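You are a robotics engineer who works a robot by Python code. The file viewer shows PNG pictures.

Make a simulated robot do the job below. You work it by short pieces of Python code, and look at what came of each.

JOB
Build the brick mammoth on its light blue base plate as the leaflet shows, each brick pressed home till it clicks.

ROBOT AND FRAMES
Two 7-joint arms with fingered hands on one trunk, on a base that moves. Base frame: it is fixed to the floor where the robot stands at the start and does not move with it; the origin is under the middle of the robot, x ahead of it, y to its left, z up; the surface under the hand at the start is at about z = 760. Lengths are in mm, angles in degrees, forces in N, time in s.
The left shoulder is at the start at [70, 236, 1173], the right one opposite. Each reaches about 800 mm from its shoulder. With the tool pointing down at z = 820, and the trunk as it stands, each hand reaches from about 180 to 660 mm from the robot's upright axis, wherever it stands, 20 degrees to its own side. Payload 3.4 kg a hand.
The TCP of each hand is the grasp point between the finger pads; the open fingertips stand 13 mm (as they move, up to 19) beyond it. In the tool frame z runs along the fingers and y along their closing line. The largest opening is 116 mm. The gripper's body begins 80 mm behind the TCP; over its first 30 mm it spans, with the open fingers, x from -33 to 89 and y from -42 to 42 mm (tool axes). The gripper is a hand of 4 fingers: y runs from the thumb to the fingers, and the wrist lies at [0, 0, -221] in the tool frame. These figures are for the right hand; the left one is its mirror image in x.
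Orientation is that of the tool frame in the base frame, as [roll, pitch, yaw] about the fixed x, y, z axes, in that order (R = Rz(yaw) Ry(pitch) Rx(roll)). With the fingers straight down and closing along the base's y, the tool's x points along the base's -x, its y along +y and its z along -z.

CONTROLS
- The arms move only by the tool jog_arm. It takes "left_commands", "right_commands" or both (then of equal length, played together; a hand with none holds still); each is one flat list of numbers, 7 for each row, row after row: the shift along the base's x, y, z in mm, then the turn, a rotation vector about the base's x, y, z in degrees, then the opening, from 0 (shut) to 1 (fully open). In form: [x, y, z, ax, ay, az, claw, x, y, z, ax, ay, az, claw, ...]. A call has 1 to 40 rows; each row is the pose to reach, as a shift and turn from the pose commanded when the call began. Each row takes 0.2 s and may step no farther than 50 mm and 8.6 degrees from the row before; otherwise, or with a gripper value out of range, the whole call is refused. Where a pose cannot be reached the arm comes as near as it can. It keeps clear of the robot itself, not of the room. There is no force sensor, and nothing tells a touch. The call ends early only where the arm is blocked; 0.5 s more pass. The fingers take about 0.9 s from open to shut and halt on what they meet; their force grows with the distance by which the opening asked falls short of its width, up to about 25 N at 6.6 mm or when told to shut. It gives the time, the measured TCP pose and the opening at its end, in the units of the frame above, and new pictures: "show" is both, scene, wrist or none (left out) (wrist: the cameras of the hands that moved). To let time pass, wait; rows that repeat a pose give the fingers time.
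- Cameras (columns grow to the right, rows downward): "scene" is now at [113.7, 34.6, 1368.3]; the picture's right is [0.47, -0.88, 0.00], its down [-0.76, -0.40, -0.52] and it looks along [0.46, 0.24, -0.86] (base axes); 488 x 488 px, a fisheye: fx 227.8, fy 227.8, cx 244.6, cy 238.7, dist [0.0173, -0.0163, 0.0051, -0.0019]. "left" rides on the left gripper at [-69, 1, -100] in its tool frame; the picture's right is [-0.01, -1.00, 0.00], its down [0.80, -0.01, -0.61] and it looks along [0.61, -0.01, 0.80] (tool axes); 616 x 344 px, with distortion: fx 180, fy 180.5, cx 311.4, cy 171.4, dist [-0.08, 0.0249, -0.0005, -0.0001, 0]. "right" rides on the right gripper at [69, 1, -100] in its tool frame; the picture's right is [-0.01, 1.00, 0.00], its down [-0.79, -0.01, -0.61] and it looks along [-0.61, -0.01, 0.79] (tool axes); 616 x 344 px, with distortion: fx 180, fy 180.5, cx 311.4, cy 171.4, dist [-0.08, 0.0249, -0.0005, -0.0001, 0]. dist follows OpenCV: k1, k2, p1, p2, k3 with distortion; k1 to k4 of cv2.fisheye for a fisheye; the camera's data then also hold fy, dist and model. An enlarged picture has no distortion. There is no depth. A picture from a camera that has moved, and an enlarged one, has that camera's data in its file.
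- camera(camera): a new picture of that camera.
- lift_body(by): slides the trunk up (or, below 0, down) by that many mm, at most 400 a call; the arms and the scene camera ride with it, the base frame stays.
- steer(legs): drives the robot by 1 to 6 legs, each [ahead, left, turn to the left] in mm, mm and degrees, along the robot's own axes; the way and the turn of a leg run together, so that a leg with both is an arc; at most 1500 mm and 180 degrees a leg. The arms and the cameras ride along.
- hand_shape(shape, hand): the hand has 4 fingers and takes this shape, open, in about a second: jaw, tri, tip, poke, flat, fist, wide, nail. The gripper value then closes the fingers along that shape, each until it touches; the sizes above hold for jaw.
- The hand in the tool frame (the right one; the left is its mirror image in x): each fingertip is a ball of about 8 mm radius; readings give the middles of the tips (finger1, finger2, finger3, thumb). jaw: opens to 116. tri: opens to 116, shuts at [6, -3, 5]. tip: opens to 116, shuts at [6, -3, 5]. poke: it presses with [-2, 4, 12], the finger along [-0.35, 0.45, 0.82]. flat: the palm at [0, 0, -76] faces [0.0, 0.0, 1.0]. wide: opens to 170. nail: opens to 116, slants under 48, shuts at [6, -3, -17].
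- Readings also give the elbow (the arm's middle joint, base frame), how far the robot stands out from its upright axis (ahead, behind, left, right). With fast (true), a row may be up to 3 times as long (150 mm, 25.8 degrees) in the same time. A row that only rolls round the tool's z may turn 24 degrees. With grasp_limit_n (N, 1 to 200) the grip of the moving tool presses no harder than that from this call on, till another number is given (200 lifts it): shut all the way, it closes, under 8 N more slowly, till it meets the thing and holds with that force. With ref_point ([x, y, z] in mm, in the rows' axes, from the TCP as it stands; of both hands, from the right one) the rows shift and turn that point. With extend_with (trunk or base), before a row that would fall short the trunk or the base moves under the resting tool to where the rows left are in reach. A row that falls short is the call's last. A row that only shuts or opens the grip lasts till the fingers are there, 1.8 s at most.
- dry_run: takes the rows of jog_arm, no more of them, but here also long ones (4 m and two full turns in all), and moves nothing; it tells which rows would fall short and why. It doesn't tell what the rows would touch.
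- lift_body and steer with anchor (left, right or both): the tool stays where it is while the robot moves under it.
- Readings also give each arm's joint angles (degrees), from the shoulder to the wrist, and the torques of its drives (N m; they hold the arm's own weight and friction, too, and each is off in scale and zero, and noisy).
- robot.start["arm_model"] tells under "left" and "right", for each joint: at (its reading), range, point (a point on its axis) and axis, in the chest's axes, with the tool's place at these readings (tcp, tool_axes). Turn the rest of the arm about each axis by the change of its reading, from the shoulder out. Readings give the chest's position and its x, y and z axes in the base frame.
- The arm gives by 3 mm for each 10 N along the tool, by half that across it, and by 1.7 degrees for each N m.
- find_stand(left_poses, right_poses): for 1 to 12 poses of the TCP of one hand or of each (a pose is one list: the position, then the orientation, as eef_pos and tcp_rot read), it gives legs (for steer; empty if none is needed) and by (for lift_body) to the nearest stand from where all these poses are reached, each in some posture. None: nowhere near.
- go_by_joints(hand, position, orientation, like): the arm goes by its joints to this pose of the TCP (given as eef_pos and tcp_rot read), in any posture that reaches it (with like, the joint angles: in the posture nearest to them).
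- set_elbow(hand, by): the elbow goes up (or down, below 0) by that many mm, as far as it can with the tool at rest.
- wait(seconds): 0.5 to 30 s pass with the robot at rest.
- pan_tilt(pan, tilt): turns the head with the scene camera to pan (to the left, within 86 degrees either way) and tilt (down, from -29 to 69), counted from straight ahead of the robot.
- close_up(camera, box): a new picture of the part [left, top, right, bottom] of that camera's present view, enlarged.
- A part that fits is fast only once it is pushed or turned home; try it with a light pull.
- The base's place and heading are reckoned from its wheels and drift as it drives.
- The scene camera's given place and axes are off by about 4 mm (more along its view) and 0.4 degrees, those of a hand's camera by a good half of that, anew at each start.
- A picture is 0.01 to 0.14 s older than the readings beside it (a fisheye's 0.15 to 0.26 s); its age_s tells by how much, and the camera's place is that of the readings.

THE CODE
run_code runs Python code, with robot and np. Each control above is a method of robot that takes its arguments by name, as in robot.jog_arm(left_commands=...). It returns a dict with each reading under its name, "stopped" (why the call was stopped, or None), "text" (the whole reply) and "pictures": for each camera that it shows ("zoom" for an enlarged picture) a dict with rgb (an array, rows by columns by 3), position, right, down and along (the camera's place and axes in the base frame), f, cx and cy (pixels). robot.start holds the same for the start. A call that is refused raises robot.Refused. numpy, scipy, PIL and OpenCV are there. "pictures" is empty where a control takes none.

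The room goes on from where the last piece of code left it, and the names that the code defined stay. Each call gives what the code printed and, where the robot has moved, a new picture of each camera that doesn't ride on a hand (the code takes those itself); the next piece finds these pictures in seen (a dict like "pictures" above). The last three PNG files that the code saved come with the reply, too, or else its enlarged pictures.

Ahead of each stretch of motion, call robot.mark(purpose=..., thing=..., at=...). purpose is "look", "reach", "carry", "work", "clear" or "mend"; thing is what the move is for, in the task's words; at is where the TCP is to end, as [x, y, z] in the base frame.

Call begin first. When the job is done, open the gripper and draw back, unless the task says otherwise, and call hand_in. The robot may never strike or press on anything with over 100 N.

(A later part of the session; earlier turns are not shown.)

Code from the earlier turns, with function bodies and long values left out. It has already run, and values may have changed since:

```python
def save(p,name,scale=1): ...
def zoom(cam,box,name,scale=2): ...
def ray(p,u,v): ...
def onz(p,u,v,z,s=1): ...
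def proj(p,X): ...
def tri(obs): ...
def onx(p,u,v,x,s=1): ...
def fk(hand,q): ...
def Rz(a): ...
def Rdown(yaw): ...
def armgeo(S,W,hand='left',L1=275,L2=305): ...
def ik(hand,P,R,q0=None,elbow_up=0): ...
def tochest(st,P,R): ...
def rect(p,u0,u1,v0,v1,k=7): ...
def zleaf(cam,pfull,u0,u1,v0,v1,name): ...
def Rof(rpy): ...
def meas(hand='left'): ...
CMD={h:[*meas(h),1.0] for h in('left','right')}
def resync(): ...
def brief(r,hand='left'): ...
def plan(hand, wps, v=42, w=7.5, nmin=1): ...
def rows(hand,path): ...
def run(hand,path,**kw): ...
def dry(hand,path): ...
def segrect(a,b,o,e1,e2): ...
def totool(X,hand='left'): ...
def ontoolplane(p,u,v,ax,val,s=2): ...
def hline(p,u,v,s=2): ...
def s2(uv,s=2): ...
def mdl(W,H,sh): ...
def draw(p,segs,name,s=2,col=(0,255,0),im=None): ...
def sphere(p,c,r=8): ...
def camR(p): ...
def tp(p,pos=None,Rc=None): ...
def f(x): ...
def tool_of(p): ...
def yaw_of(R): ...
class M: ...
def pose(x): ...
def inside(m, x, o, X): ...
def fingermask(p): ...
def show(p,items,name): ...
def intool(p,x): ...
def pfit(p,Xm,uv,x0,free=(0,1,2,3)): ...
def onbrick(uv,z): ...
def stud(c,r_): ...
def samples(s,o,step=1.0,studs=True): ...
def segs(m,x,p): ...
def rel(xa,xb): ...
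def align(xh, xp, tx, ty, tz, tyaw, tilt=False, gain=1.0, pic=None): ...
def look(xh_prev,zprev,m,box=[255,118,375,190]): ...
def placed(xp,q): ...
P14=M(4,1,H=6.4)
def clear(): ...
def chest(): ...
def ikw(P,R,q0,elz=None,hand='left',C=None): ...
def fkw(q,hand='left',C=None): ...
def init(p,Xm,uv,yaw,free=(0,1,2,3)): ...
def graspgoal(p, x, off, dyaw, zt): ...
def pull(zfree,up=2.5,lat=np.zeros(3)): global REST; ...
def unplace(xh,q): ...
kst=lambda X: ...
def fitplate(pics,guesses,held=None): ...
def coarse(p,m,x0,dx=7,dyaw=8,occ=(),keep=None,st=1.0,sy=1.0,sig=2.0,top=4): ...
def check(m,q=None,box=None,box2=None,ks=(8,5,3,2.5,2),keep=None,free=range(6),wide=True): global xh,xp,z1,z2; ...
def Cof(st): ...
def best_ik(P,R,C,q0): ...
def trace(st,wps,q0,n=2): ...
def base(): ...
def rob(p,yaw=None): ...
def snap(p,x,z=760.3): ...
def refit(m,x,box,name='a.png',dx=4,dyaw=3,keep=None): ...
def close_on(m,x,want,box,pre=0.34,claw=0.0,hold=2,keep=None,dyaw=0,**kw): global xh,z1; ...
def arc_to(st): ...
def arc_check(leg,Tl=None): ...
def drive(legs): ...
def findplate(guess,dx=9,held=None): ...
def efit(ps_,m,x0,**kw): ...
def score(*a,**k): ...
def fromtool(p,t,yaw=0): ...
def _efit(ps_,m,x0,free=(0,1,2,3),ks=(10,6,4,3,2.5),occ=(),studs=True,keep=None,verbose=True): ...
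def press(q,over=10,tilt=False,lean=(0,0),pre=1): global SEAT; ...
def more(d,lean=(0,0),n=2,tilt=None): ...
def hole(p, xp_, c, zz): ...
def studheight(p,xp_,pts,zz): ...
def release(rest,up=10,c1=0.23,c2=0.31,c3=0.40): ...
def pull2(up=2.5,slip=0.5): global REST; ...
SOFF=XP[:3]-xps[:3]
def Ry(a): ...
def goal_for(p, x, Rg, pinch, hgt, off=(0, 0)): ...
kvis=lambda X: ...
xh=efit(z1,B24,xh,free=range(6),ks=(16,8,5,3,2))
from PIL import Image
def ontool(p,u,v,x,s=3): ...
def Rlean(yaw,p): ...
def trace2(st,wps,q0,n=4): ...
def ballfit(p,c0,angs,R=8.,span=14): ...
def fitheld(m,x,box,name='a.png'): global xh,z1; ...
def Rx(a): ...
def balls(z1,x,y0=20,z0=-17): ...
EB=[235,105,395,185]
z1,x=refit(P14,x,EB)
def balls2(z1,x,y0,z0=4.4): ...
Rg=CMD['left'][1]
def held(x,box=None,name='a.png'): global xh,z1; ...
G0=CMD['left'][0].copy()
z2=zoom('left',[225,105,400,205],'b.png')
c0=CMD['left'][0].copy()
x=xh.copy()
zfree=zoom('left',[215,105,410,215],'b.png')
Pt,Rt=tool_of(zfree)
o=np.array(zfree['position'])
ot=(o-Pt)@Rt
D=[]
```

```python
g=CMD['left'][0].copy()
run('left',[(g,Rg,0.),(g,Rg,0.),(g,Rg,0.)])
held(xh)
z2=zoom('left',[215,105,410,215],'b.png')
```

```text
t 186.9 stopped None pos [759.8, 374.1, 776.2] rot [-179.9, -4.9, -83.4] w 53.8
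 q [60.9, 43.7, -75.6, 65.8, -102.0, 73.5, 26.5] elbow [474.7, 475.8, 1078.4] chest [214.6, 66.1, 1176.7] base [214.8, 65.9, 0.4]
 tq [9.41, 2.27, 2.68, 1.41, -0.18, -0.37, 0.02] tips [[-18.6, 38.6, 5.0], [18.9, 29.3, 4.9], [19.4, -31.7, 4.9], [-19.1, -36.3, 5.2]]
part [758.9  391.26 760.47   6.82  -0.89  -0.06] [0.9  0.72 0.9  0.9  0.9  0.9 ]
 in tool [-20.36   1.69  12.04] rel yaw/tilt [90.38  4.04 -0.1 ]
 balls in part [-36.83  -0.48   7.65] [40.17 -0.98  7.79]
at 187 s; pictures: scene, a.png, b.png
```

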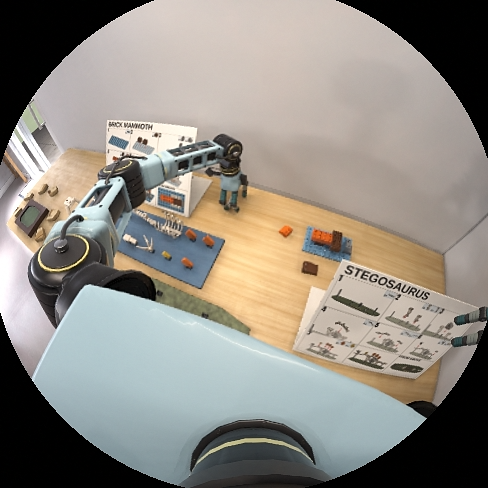

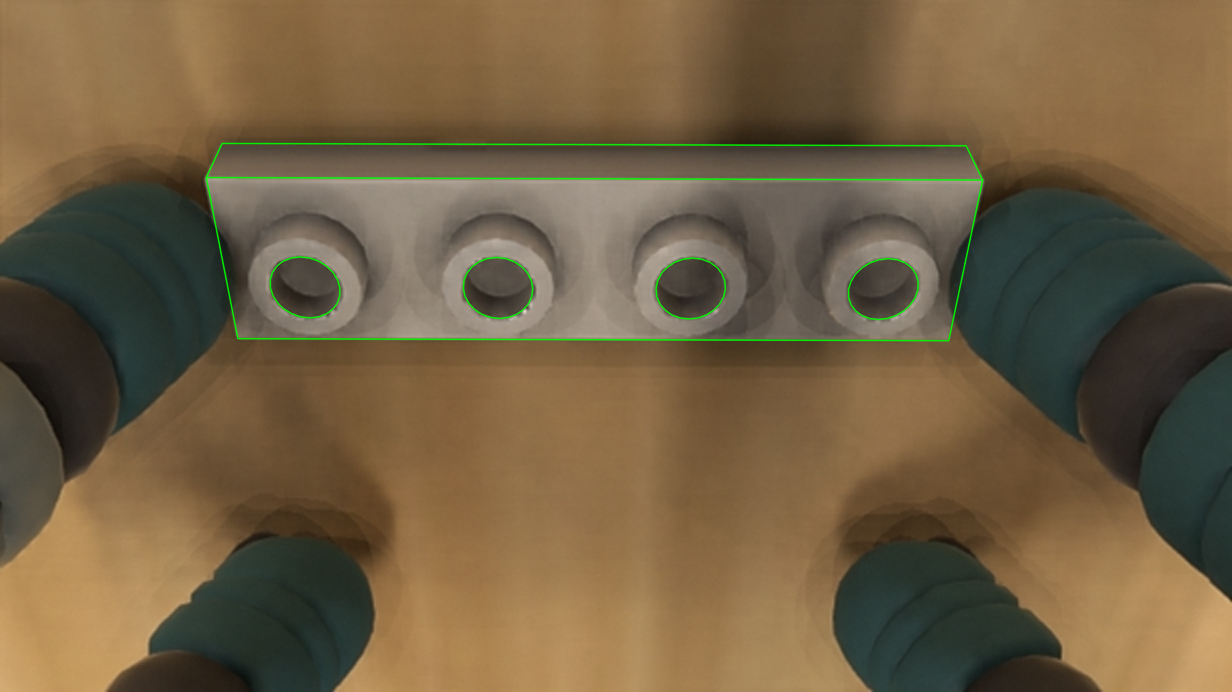

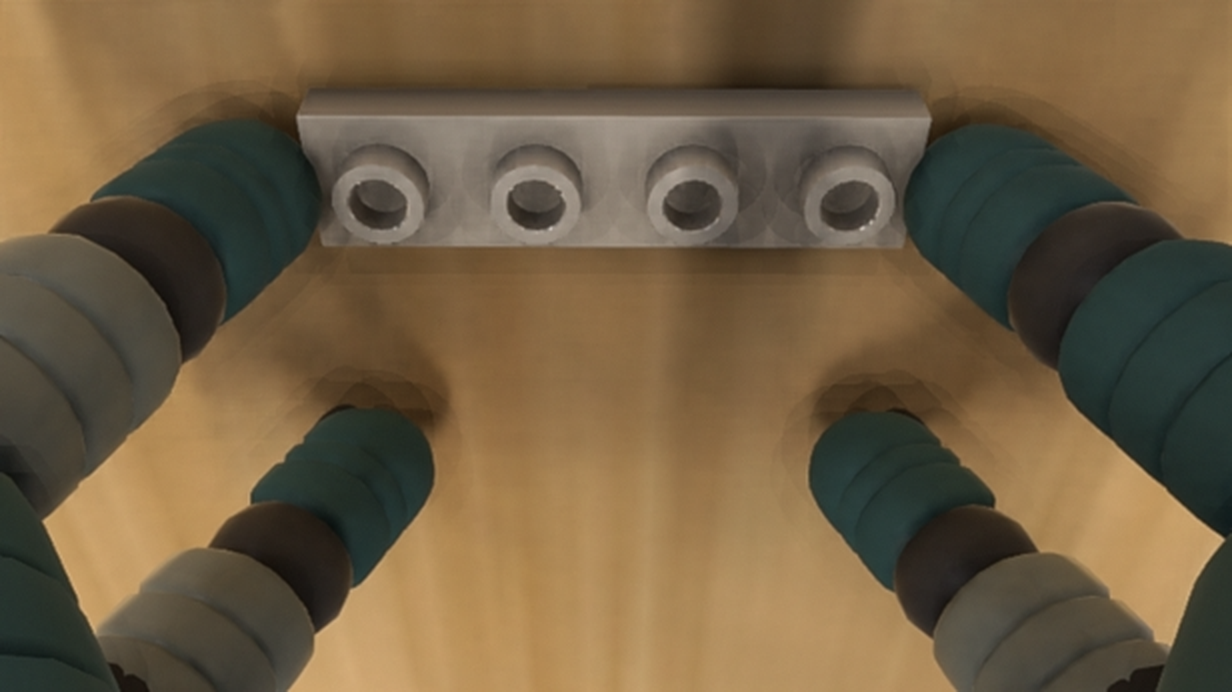

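```python
robot.mark(purpose='carry',thing='first white 1x4 plate (tusk)',at=[float(v) for v in G0+[0,0,2]])
run('left',[(G0-[0,0,2.5],Rg,0.),(G0-[0,0,1],Rg,0.),(G0+[0,0,.3],Rg,0.),(G0+[0,0,1.5],Rg,0.)])
_,x0=look(xh,z1,P14,EB);held(x0)
```

```text
t 188.3 stopped None pos [761.2, 374.3, 777.8] rot [-180.0, -5.2, -83.5] w 40.7
 q [61.1, 44.3, -75.4, 66.5, -101.8, 73.8, 26.6] elbow [475.7, 475.9, 1078.2] chest [215.8, 66.9, 1176.6] base [214.9, 65.9, 0.4]
 tq [12.15, 2.07, 4.02, 1.77, -0.04, -0.08, -0.04] tips [[-18.6, 38.6, 5.0], [19.6, 8.6, 5.4], [19.3, -9.6, 5.2], [-18.5, -37.6, 5.4]]
part [759.11 393.13 761.06   6.83  -0.68   0.17] [0.85 0.85 0.85 0.85 0.85 0.85]
 in tool [-20.46   1.17  15.19] rel yaw/tilt [90.41  4.46 -0.29]
 balls in part [-37.39  -0.27  10.68] [39.61 -0.78 11.06]
at 189 s; pictures: scene, a.png
```

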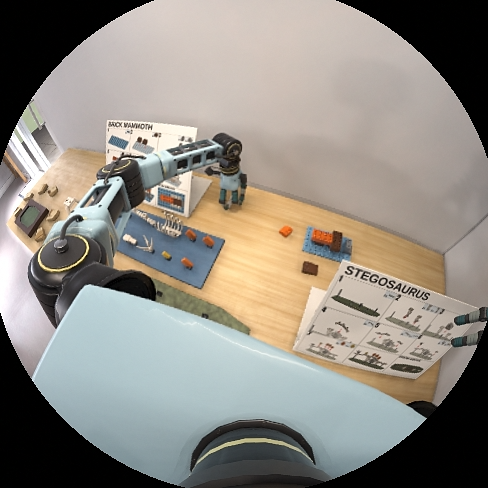

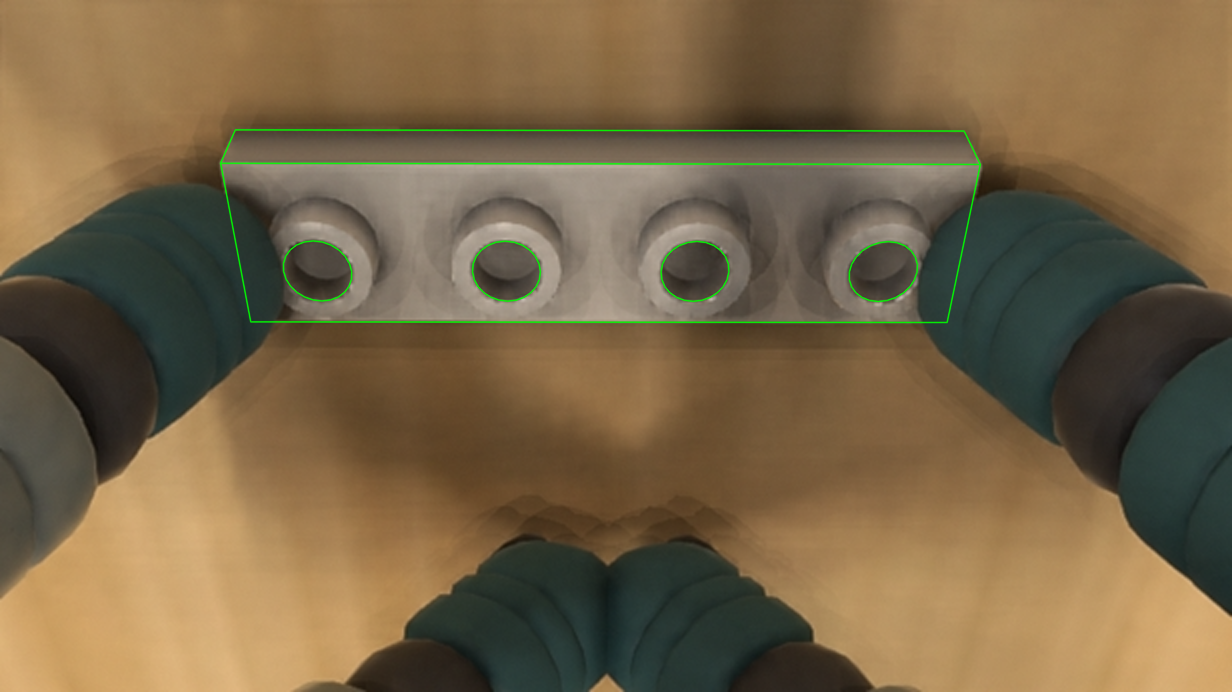

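```python
robot.mark(purpose='mend',thing='first white 1x4 plate (tusk): grip it end to end, very lightly',at=[float(v) for v in G0-[0,0,1]])
c0=CMD['left'][0].copy();G1=G0+Rg@np.array([-0.5,0.5,0]);CW=0.525
run('left',[(c0,Rg,0.61),(G1-[0,0,1.5],Rg,0.61),(G1-[0,0,3.6],Rg,0.61),(G1-[0,0,3.6],Rg,CW),(G1-[0,0,3.6],Rg,CW)])
held(xh)
```

```text
t 191.8 stopped None pos [760.7, 374.6, 776.9] rot [-179.7, -4.8, -83.5] w 49.7
 q [61.1, 43.9, -75.6, 66.1, -102.1, 73.6, 26.6] elbow [475.4, 473.1, 1078.7] chest [214.0, 65.1, 1176.9] base [214.8, 65.9, 0.4]
 tq [7.49, 2.06, 1.83, 1.54, 0.0, -0.2, 0.01] tips [[-18.8, 35.2, 4.2], [19.2, 29.7, 4.7], [19.3, -28.9, 3.7], [-18.4, -35.2, 5.4]]
part [761.4  391.56 759.96   7.1   -0.98  -0.64] [0.89 0.73 0.89 0.89 0.89 0.89]
 in tool [-20.67   0.25  14.31] rel yaw/tilt [90.62  3.81  0.28]
 balls in part [-38.21  -0.48  10.18] [38.79 -1.34  9.8 ]
at 192 s; pictures: scene, a.png
```

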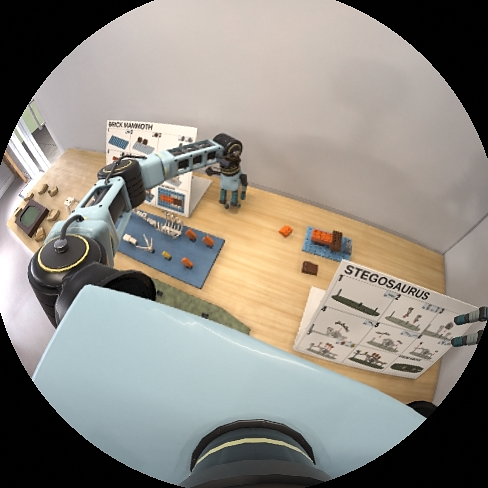

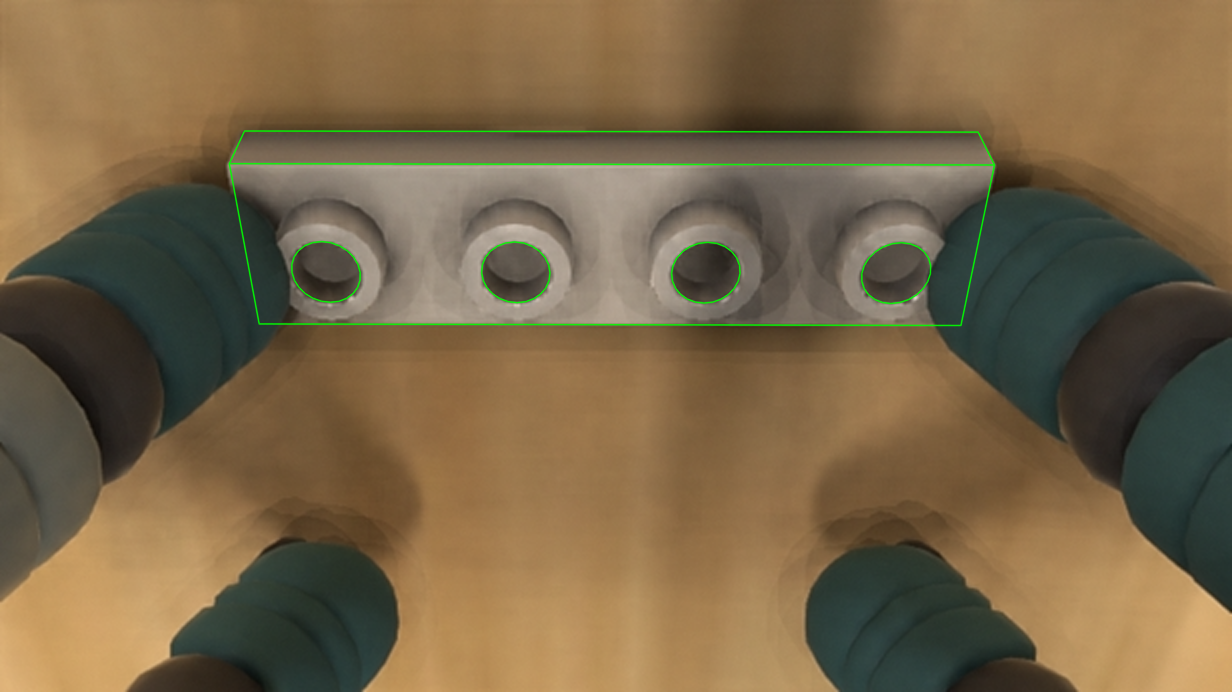

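```python
c0=CMD['left'][0].copy()
run('left',[(G1+[0,0,0.3],Rg,0.62),(G1+[0,0,0.3],Rg,0.62),(G1-[0,0,0.4],Rg,0.62)])
held(xh)
```

```text
t 192.9 stopped None pos [760.2, 374.8, 776.6] rot [-179.9, -5.2, -83.5] w 71.4
 q [61.0, 44.2, -75.5, 66.5, -101.8, 73.7, 26.6] elbow [473.3, 475.9, 1080.5] chest [216.1, 67.2, 1176.2] base [214.8, 65.9, 0.4]
 tq [12.21, 2.09, 4.05, 1.05, -0.02, -0.1, -0.07] tips [[-19.1, 44.9, 5.0], [18.5, 42.7, 4.4], [19.1, -43.1, 4.4], [-19.1, -44.4, 5.3]]
part [759.75 391.71 761.05   6.75  -0.57   0.08] [0.9 0.9 0.9 0.9 0.9 0.9]
 in tool [-20.63  -0.2   13.61] rel yaw/tilt [90.39  4.6  -0.14]
 balls in part [-38.73  -0.53   9.21] [38.27 -1.04  9.39]
at 193 s; pictures: scene, a.png
```

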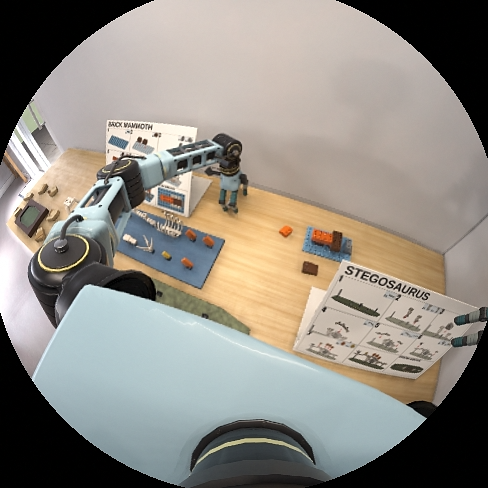

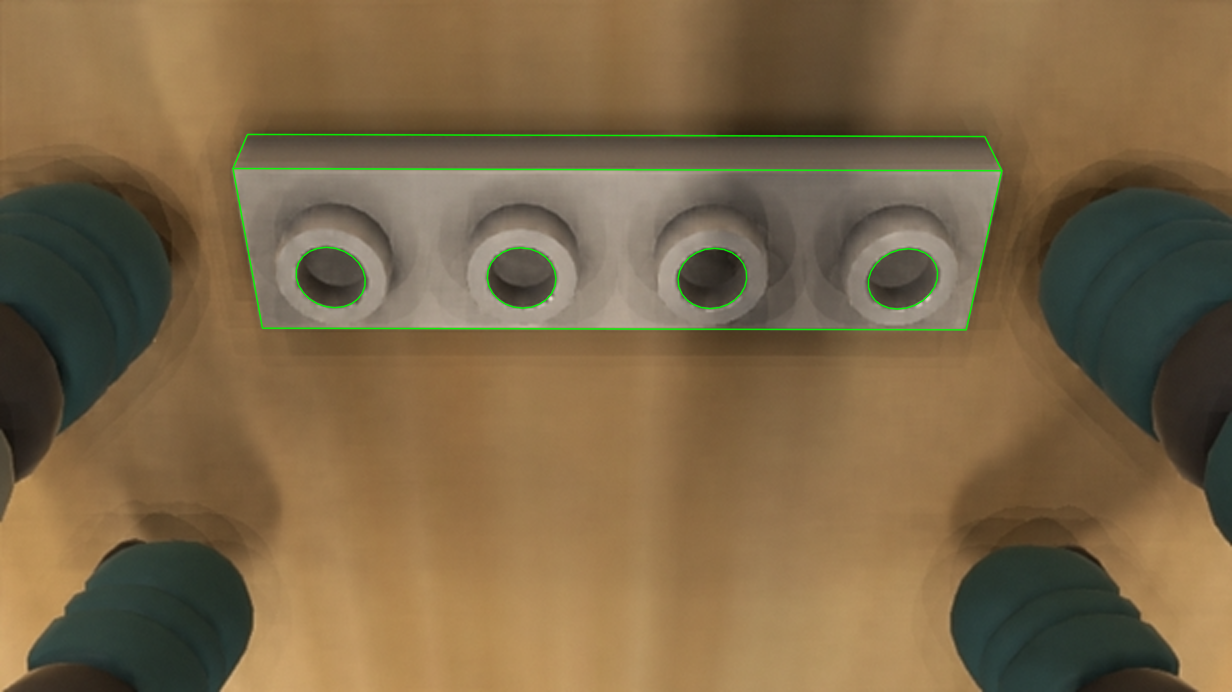

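```python
CW=0.525
run('left',[(G1-[0,0,0.6],Rg,CW),(G1-[0,0,0.6],Rg,CW),(G1-[0,0,2.4],Rg,CW),(G1-[0,0,4.4],Rg,CW)],grasp_limit_n=1.5)
held(xh)
```

```text
t 194.6 stopped None pos [760.1, 374.0, 774.8] rot [-179.8, -4.8, -83.5] w 60.9
 q [60.8, 43.9, -75.6, 66.0, -102.1, 73.4, 26.5] elbow [470.1, 472.6, 1078.8] chest [213.7, 66.7, 1177.1] base [214.8, 65.9, 0.4]
 tq [9.08, 0.92, 1.94, 1.4, 0.23, -0.19, -0.04] tips [[-18.1, 38.7, 4.2], [19.1, 38.8, 4.0], [19.5, -38.3, 3.9], [-19.4, -39.9, 5.2]]
part [759.51 392.48 760.2    6.82  -0.26  -0.1 ] [0.88 0.88 0.88 0.88 0.88 0.88]
 in tool [-19.99   0.15  11.86] rel yaw/tilt [90.43  4.67 -0.16]
 balls in part [-38.37  -0.     7.41] [38.63 -0.56  7.62]
at 195 s; pictures: scene, a.png
```

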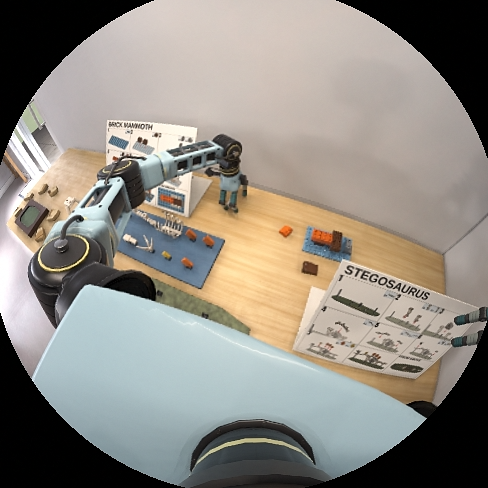

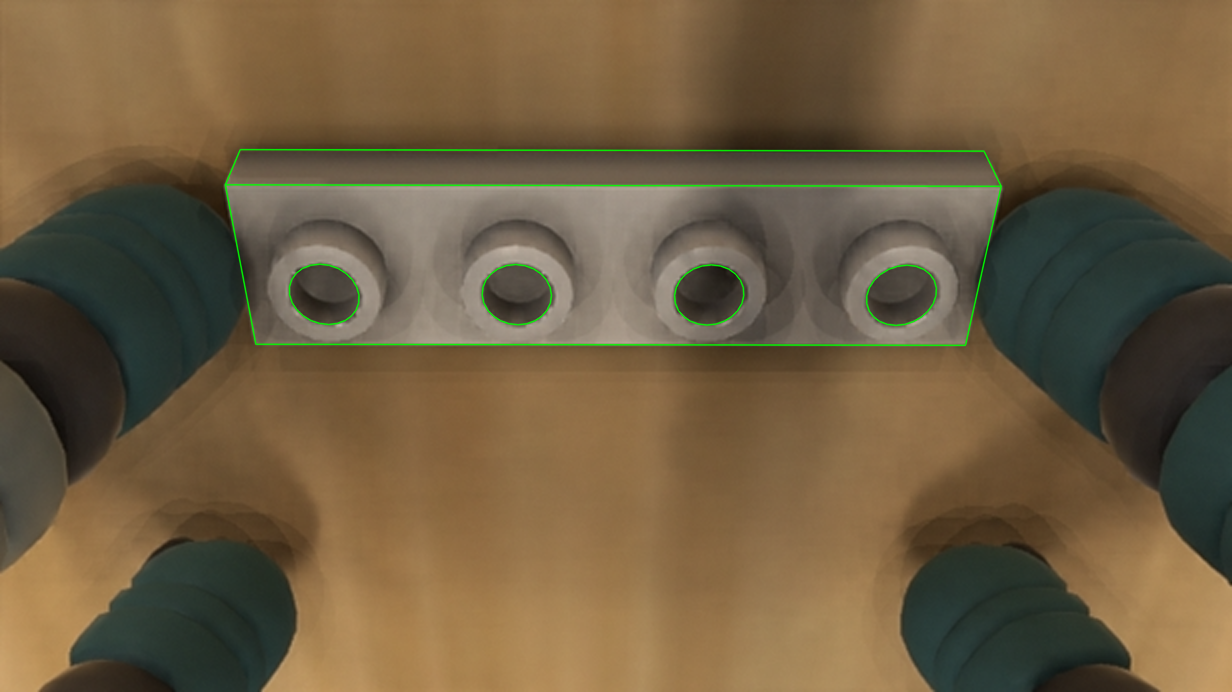

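```python
robot.mark(purpose='carry',thing='first white 1x4 plate (tusk)',at=[float(v) for v in G1+[0,0,3]])
run('left',[(G1-[0,0,2],Rg,CW),(G1+[0,0,.3],Rg,CW),(G1+[0,0,2.8],Rg,CW)])
_,x0=look(xh,z1,P14,EB);held(x0)
```

```text
t 195.5 stopped None pos [759.6, 374.2, 778.2] rot [-179.9, -5.0, -83.5] w 60.7
 q [61.1, 44.5, -75.4, 67.0, -101.8, 73.9, 26.9] elbow [471.3, 472.1, 1081.7] chest [215.2, 68.0, 1176.8] base [214.8, 65.9, 0.4]
 tq [12.56, 2.82, 4.32, 1.91, 0.06, -0.09, 0.0] tips [[-18.8, 38.3, 4.9], [19.1, 38.8, 4.0], [19.5, -38.3, 3.9], [-19.0, -36.9, 4.7]]
part [759.23 392.24 760.63   6.88  -1.06   0.3 ] [0.93 0.52 0.94 0.94 0.94 0.93]
 in tool [-20.52   0.24  15.67] rel yaw/tilt [90.46  4.13 -0.36]
 balls in part [-38.33  -0.32  11.11] [38.67 -0.9  11.59]
at 196 s; pictures: scene, a.png
```

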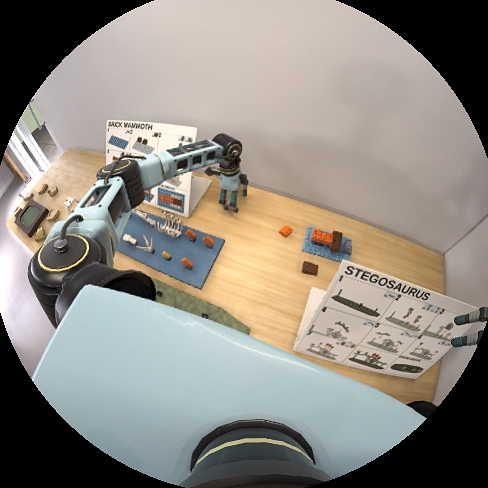

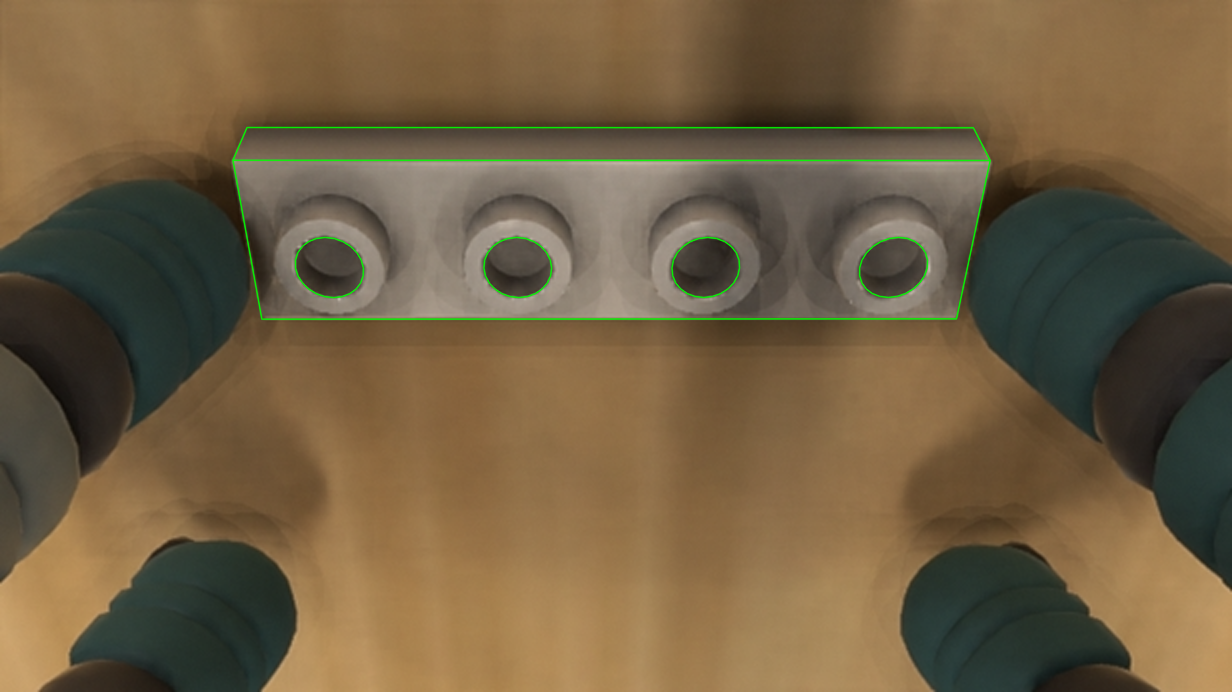

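```python
zs=zoom('scene',[140,200,360,420],'c.png')
```

```text
at 196 s; pictures: c.png
```

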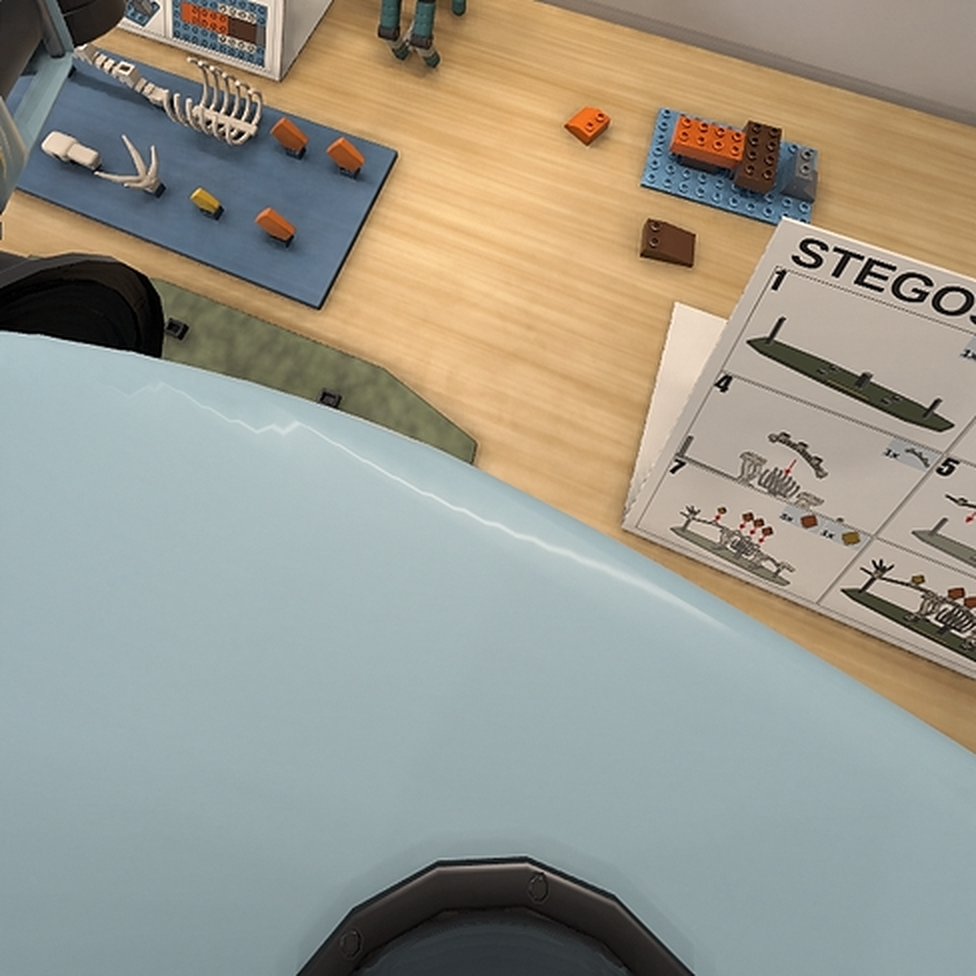

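```python
for n,(u,v,h) in dict(tray_far=(397,152,768),tray_near=(321,306,762),green1=(385,369,768),green2=(477,441,768),green3=(473,462,768),post=(330,398,775),steg_foot_far=(675,303,761),steg_foot_near=(623,528,761),oslope=(586,124,772),bslope=(668,243,772),spike1=(346,150,795),spike2=(276,222,795)).items():
    print(n,onz(zs,u,v,h,2))
for st in((-150,-60,0,1176),(-200,-60,0,1176),(-120,-20,-15,1176),(-150,20,-25,1176)):
    trace2(st,[(330,85,790,-173,-10),(285,80,770,-173,-21)],[60,50,-75,90,-100,80,-20])
```

```text
tray_far [614.17 323.67 768.  ]
tray_near [448.16 303.91 762.  ]
green1 [426.96 223.95 768.  ]
green2 [413.33 129.84 768.  ]
green3 [398.14 125.51 768.  ]
post [384.83 249.91 775.  ]
steg_foot_far [599.74  27.49 761.  ]
steg_foot_near [411.94   3.6  761.  ]
oslope [730.96 170.34 772.  ]
bslope [646.04  53.32 772.  ]
spike1 [580.28 357.62 795.  ]
spike2 [487.16 371.97 795.  ]
(-150, -60, 0, 1176) S [ -79.6  173.  1176. ]
   (330, 85, 790, -173, -10) err 0.0 [  63.   40.  -87.   99. -122.   76.  -20.] el [ 125.  326. 1075.] wr [ 292.   80. 1008.] LS 230 LM 572
   (285, 80, 770, -173, -21) err 0.0 [  79.   40. -117.  114. -136.   65.    9.] el [ 140.  329. 1123.] wr [206.  70. 977.] LS 288 LM 607
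(-200, -60, 0, 1176) S [-129.6  173.  1176. ]
   (330, 85, 790, -173, -10) err 0.0 [  68.   34.  -90.   85. -117.   72.  -27.] el [  96.  301. 1086.] wr [ 292.   80. 1008.] LS 230 LM 579
   (285, 80, 770, -173, -21) err 0.0 [  70.   39. -103.  103. -135.   66.   -5.] el [  84.  324. 1092.] wr [206.  70. 977.] LS 288 LM 624
(-120, -20, -15, 1176) S [   8.67  187.58 1176.  ]
   (330, 85, 790, -173, -10) err 0.0 [  54.   58.  -82.  118. -128.   78.   -4.] el [ 199.  361. 1080.] wr [ 292.   80. 1008.] LS 230 LM 533
   (285, 80, 770, -173, -21) err 0.0 [  76.   53. -119.  128. -145.   73.   25.] el [ 230.  339. 1118.] wr [206.  70. 977.] LS 288 LM 531
(-150, 20, -25, 1176) S [  12.98  202.59 1176.  ]
   (330, 85, 790, -173, -10) err 0.0 [  52.   64.  -81.  118. -126.   76.    0.] el [ 219.  364. 1092.] wr [ 292.   80. 1008.] LS 230 LM 522
   (285, 80, 770, -173, -21) err 0.0 [  76.   58. -119.  127. -144.   73.   29.] el [ 248.  334. 1123.] wr [206.  70. 977.] LS 288 LM 518
at 196 s; pictures: none, as the robot has not moved
```

```python
x=xh.copy();x[4:]=0;x[2]=760.5
Rg=Rlean(x[3]-180,-10);PINF=(19.1,0.4,4.4);CH=0.03
g=goal_for(z1,x,Rg,PINF,14.8+6,off=(-16,0));print(g)
robot.mark(purpose='mend',thing='first white 1x4 plate (tusk): hook it between two studs',at=[float(v) for v in g-[0,0,6]])
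c0=CMD['left'][0].copy()
path=plan('left',[(c0+[0,0,12],Rz(-3)@CMD['left'][1],0.54),(g+[0,0,7],Rz(20)@Rg,0.08),(g,Rg,CH)],v=9)
dry('left',path);run('left',path,grasp_limit_n=9)
FB=[255,120,375,225]
z1,x=refit(P14,x,FB)
Pt,Rt=tool_of(z1);print('hook in part',(Pt+Rt@np.array(PINF)-x[:3])@Rz(x[3]))
```

```text
[759.6  394.39 789.83]
14 rows: every row is in reach
left fingertips at the last pose, as now bent (base frame): [[774.0, 434.0, 788.0], [737.0, 430.0, 783.0], [746.0, 354.0, 783.0], [783.0, 358.0, 789.0]]
t 198.9 stopped None pos [758.6, 393.4, 790.4] rot [-179.7, 9.9, -173.2] w 4.4
 q [64.2, 52.7, -82.7, 80.8, -109.4, 66.2, -52.6] elbow [451.1, 505.4, 1098.0] chest [215.1, 68.1, 1176.9] base [214.8, 65.9, 0.4]
 tq [10.84, 2.48, 4.91, 1.69, -0.06, -0.29, -0.06] tips [[-19.4, 8.9, 3.7], [19.0, 8.9, 4.5], [19.0, -8.8, 4.0], [-18.5, -9.6, 4.1]]
part [758.66 389.63 761.91   6.92   0.     0.  ] [0.97 0.97 0.97]
 in tool [ 4.67 -0.55 26.64] rel yaw/tilt [-179.77   -9.75   -0.34]
hook in part [-17.98   1.15  19.46]
at 199 s; pictures: scene, a.png
```

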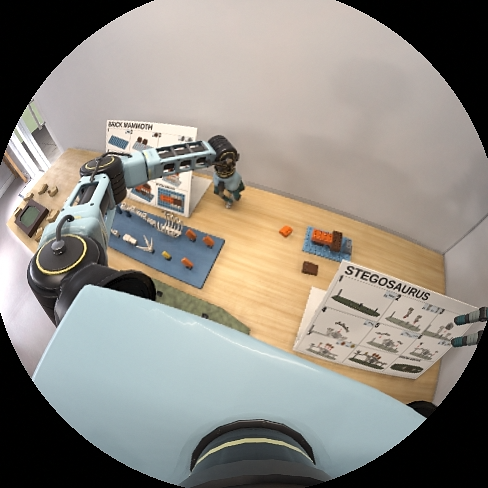

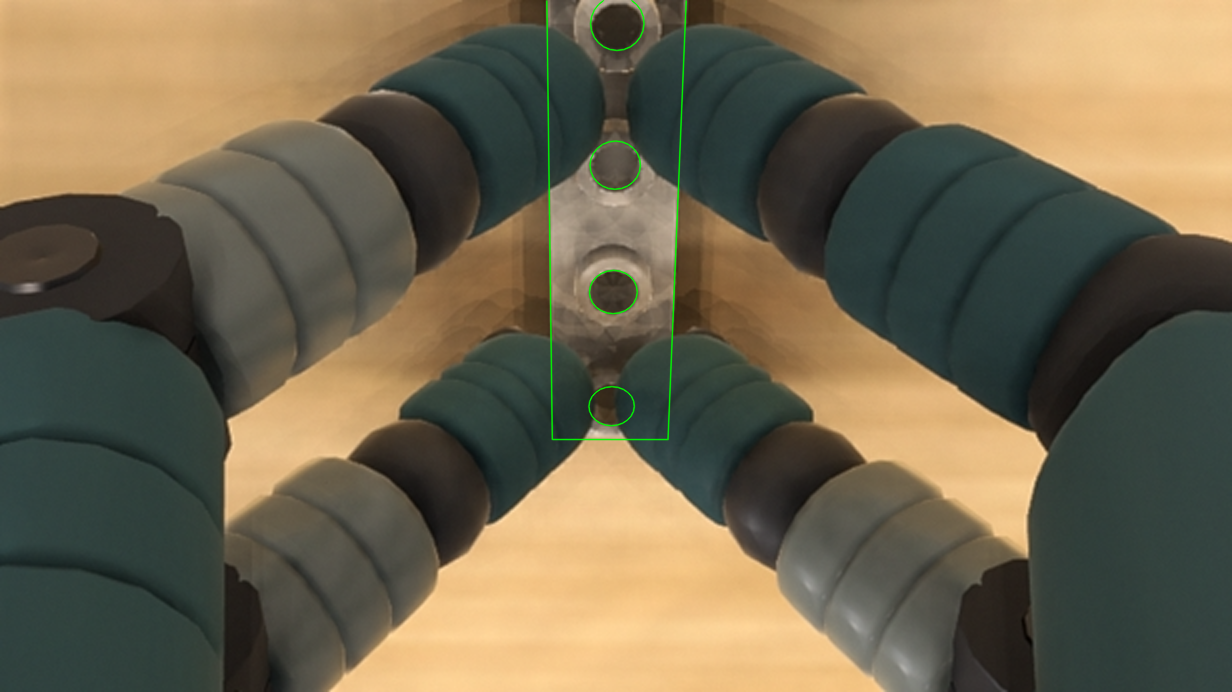

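```python
g=CMD['left'][0]+Rz(x[3])@np.array([1.7,-1.15,-5.8])
run('left',[(g+[0,0,2.5],Rg,CH),(g,Rg,CH)])
FB=[250,90,380,200]
z1,x=refit(P14,x,FB)
Pt,Rt=tool_of(z1);print('hook in part',(Pt+Rt@np.array(PINF)-x[:3])@Rz(x[3]))
```

```text
t 199.9 stopped None pos [760.5, 391.7, 785.1] rot [-179.5, 9.8, -173.2] w 4.3
 q [63.7, 51.9, -82.8, 79.6, -109.5, 65.6, -52.8] elbow [453.1, 504.5, 1096.0] chest [215.2, 68.1, 1176.9] base [214.8, 65.9, 0.4]
 tq [10.73, 2.43, 4.59, 1.44, -0.21, -0.27, 0.03] tips [[-18.8, 9.4, 5.0], [18.4, 9.3, 5.6], [18.5, -9.4, 4.0], [-18.5, -9.6, 4.1]]
part [756.84 390.47 760.21   7.01   0.     0.  ] [0.92 0.92 0.92]
 in tool [ 6.73  0.92 22.37] rel yaw/tilt [-179.77   -9.8    -0.26]
hook in part [-15.25  -0.38  15.61]
at 200 s; pictures: scene, a.png
```

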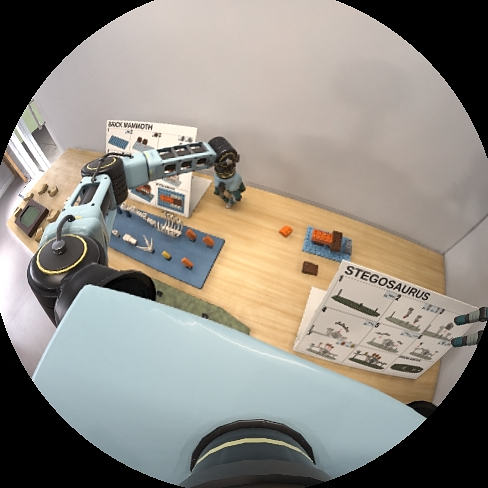

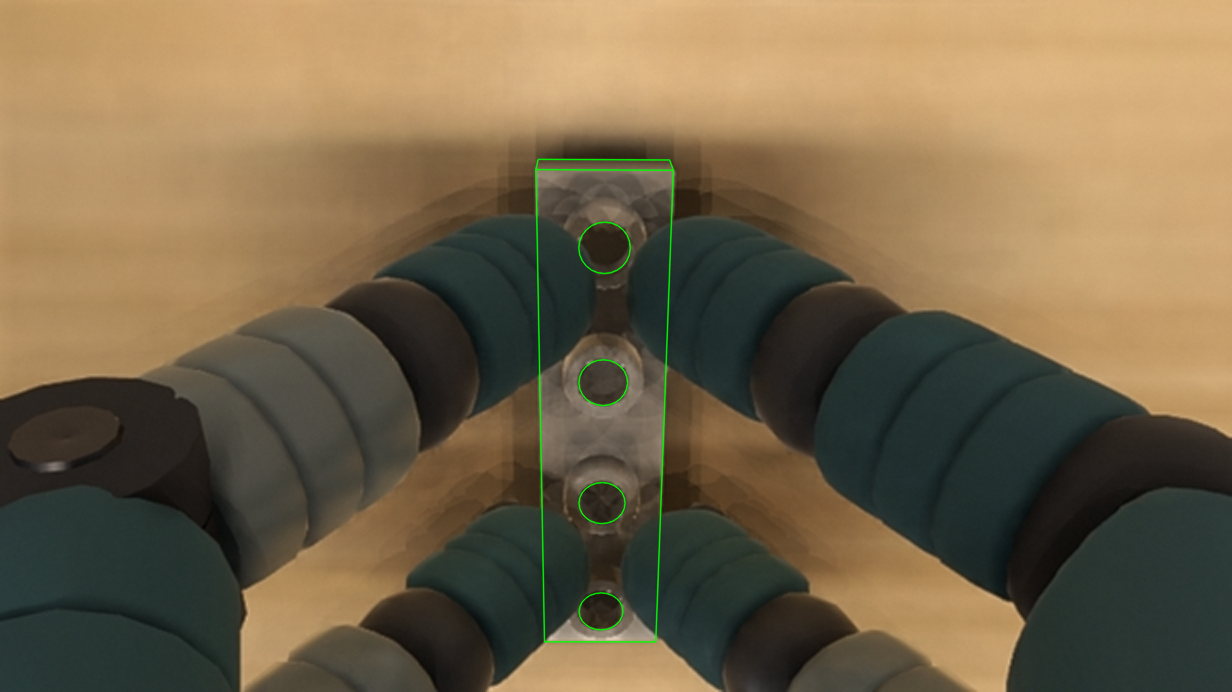

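```python
c0=CMD['left'][0].copy();ZH=c0[2]-1.4
g=np.array([638,172,ZH])
robot.mark(purpose='carry',thing='first white 1x4 plate (tusk): slide it toward the table edge',at=[float(v) for v in g])
path=[(np.array([c0[0]-3,c0[1]-1,ZH]),Rg,CH)]
CMD['left'][0]=path[0][0].copy();path+=plan('left',[(np.array([700,295,ZH]),Rg,CH),(g,Rg,CH)],v=24);CMD['left'][0]=c0
dry('left',path);run('left',path);clear()
_,x0=look(x,z1,P14,FB);x0[2]=760.4
def flatfit(x0,box,dx=6,dyaw=12,name='a.png'):
    global z1,x
    z1=zoom('left',box,name);x0=x0.copy();x0[4:]=0
    c=[efit(z1,P14,g_,ks=(10,6,4,3,2),verbose=False) for g_ in coarse(z1,P14,x0,dx=dx,dyaw=dyaw,top=4)]
    sc=[score(z1,P14,a) for a in c];x=c[int(np.argmax(sc))];print(x,np.array(sc));show(z1,[(P14,x)],name)
    Pt,Rt=tool_of(z1);print('far pair in part',(Pt+Rt@np.array(PINF)-x[:3])@Rz(x[3]),'near',(Pt+Rt@np.array([-19.1,.4,4.4])-x[:3])@Rz(x[3]))
flatfit(x0,FB)
```

```text
12 rows: every row is in reach
left fingertips at the last pose, as now bent (base frame): [[656.0, 182.0, 781.0], [619.0, 179.0, 775.0], [621.0, 159.0, 776.0], [658.0, 164.0, 782.0]]
t 202.7 stopped None pos [637.6, 170.6, 782.8] rot [-179.8, 9.9, -173.1] w 4.3
 q [61.1, 36.8, -89.9, 108.4, -127.6, 79.6, -8.0] elbow [484.9, 445.0, 1060.6] chest [215.7, 67.2, 1176.2] base [214.8, 65.9, 0.4]
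 tq [10.26, -0.64, 4.42, 2.73, -0.13, -0.07, 0.02] tips [[-18.8, 9.4, 5.0], [18.4, 9.3, 5.6], [18.5, -9.4, 4.0], [-18.5, -9.6, 4.1]]
 clearance (axis) steg fore 153 upper 398 hand 153 | mam fore 249 upper 256 hand 317
[629.64 173.21 754.99   8.35   0.     0.  ] [0.22 0.21 0.21 0.18]
far pair in part [-12.51  -5.03  20.  ] near [25.11 -6.03 26.51]
at 203 s; pictures: scene, a.png
```

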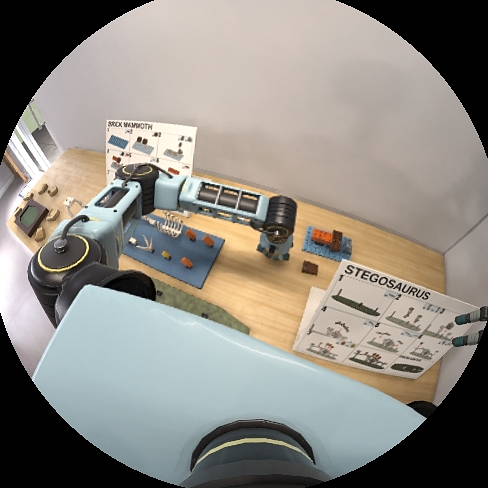

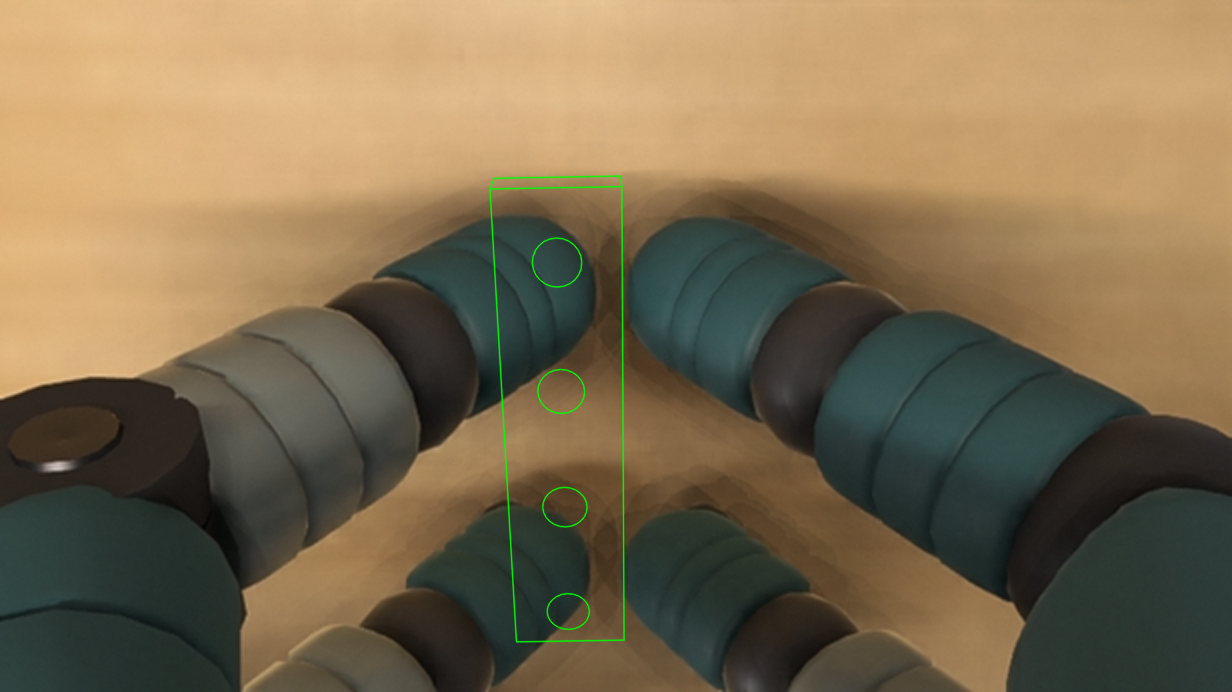

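```python
pl=robot.camera(camera='left')['pictures']['left'];Image.fromarray(pl['rgb']).resize((1232,688),Image.LANCZOS).save('l.png')
zs=zoom('scene',[190,160,310,280],'c.png')
```

```text
at 203 s; pictures: l.png, c.png
```

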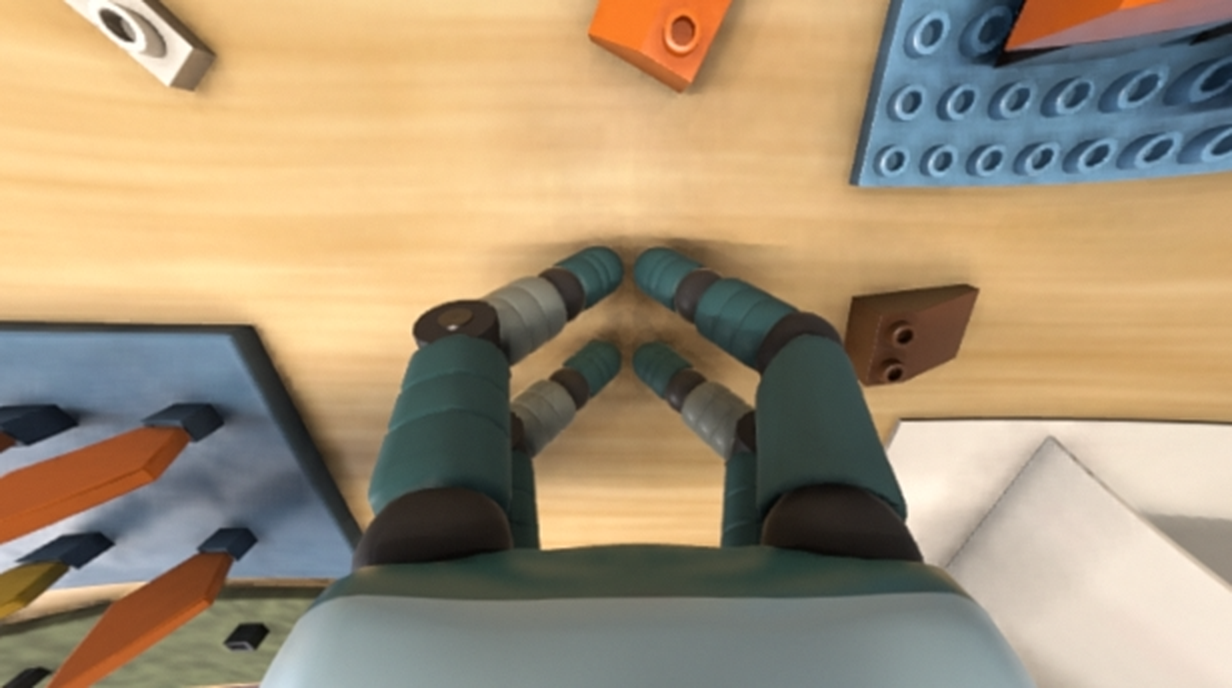

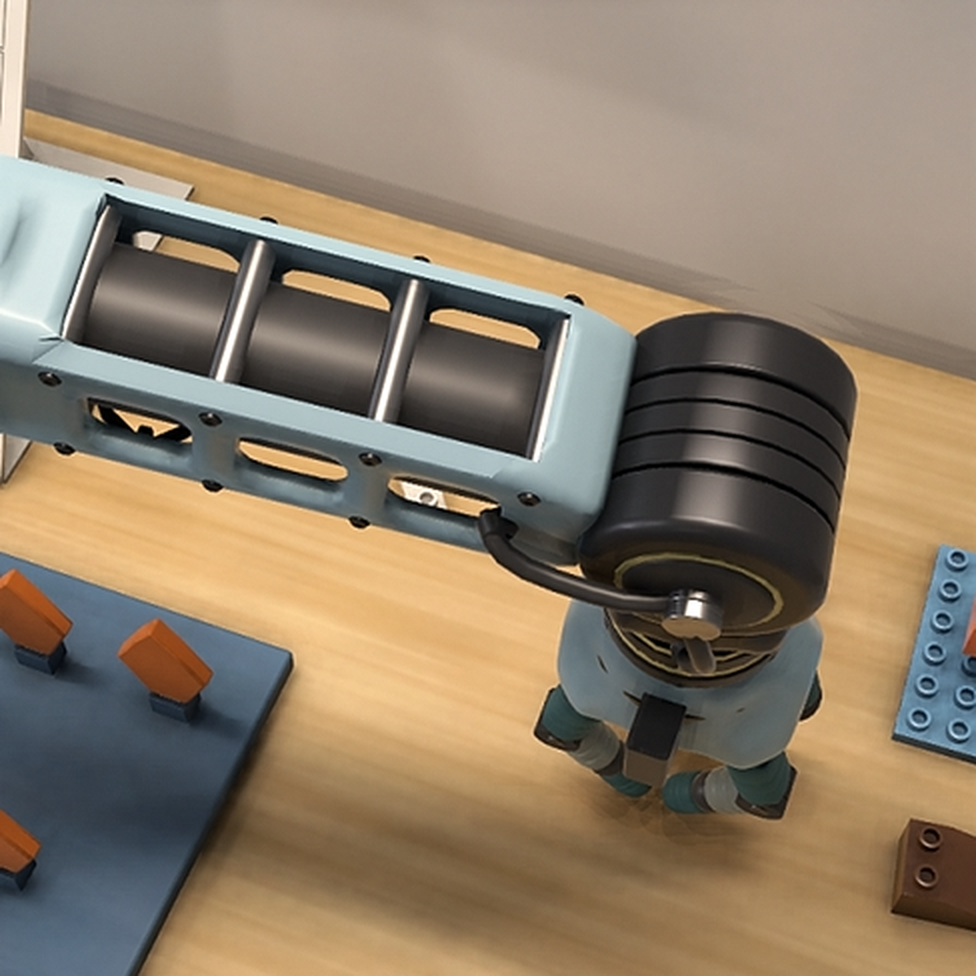

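```python
print(onz(pl,119,20,771,2),onz(pl,168,85,766.7,2),onz(pl,196,47,766.7,2),onz(zs,427,497,771,2)+SOFF)
a=onz(pl,168,85,766.7,2);b=onz(pl,196,47,766.7,2);s1=onz(pl,119,20,771,2)
e=(a+b)/2;n=np.cross(a-b,[0,0,1.]);n/=np.linalg.norm(n);n*=np.sign(n@(s1-e))
x=np.r_[(e+31.7*n)[:2],760.4,np.degrees(np.arctan2(n[1],n[0])),0,0];print(x)
z1=zoom('left',[0,0,130,70],'a.png');x=efit(z1,P14,x,ks=(24,14,8,4,3),free=(0,1,3),verbose=False);print(x);show(z1,[(P14,x)],'a.png')
```

```text
[702.54 313.97 771.  ] [690.68 315.16 766.7 ] [701.26 303.02 766.7 ] [703.84 316.79 771.  ]
[719.86 329.92 760.4   41.09   0.     0.  ]
[718.62 331.18 760.4   43.05   0.     0.  ]
at 203 s; pictures: a.png
```

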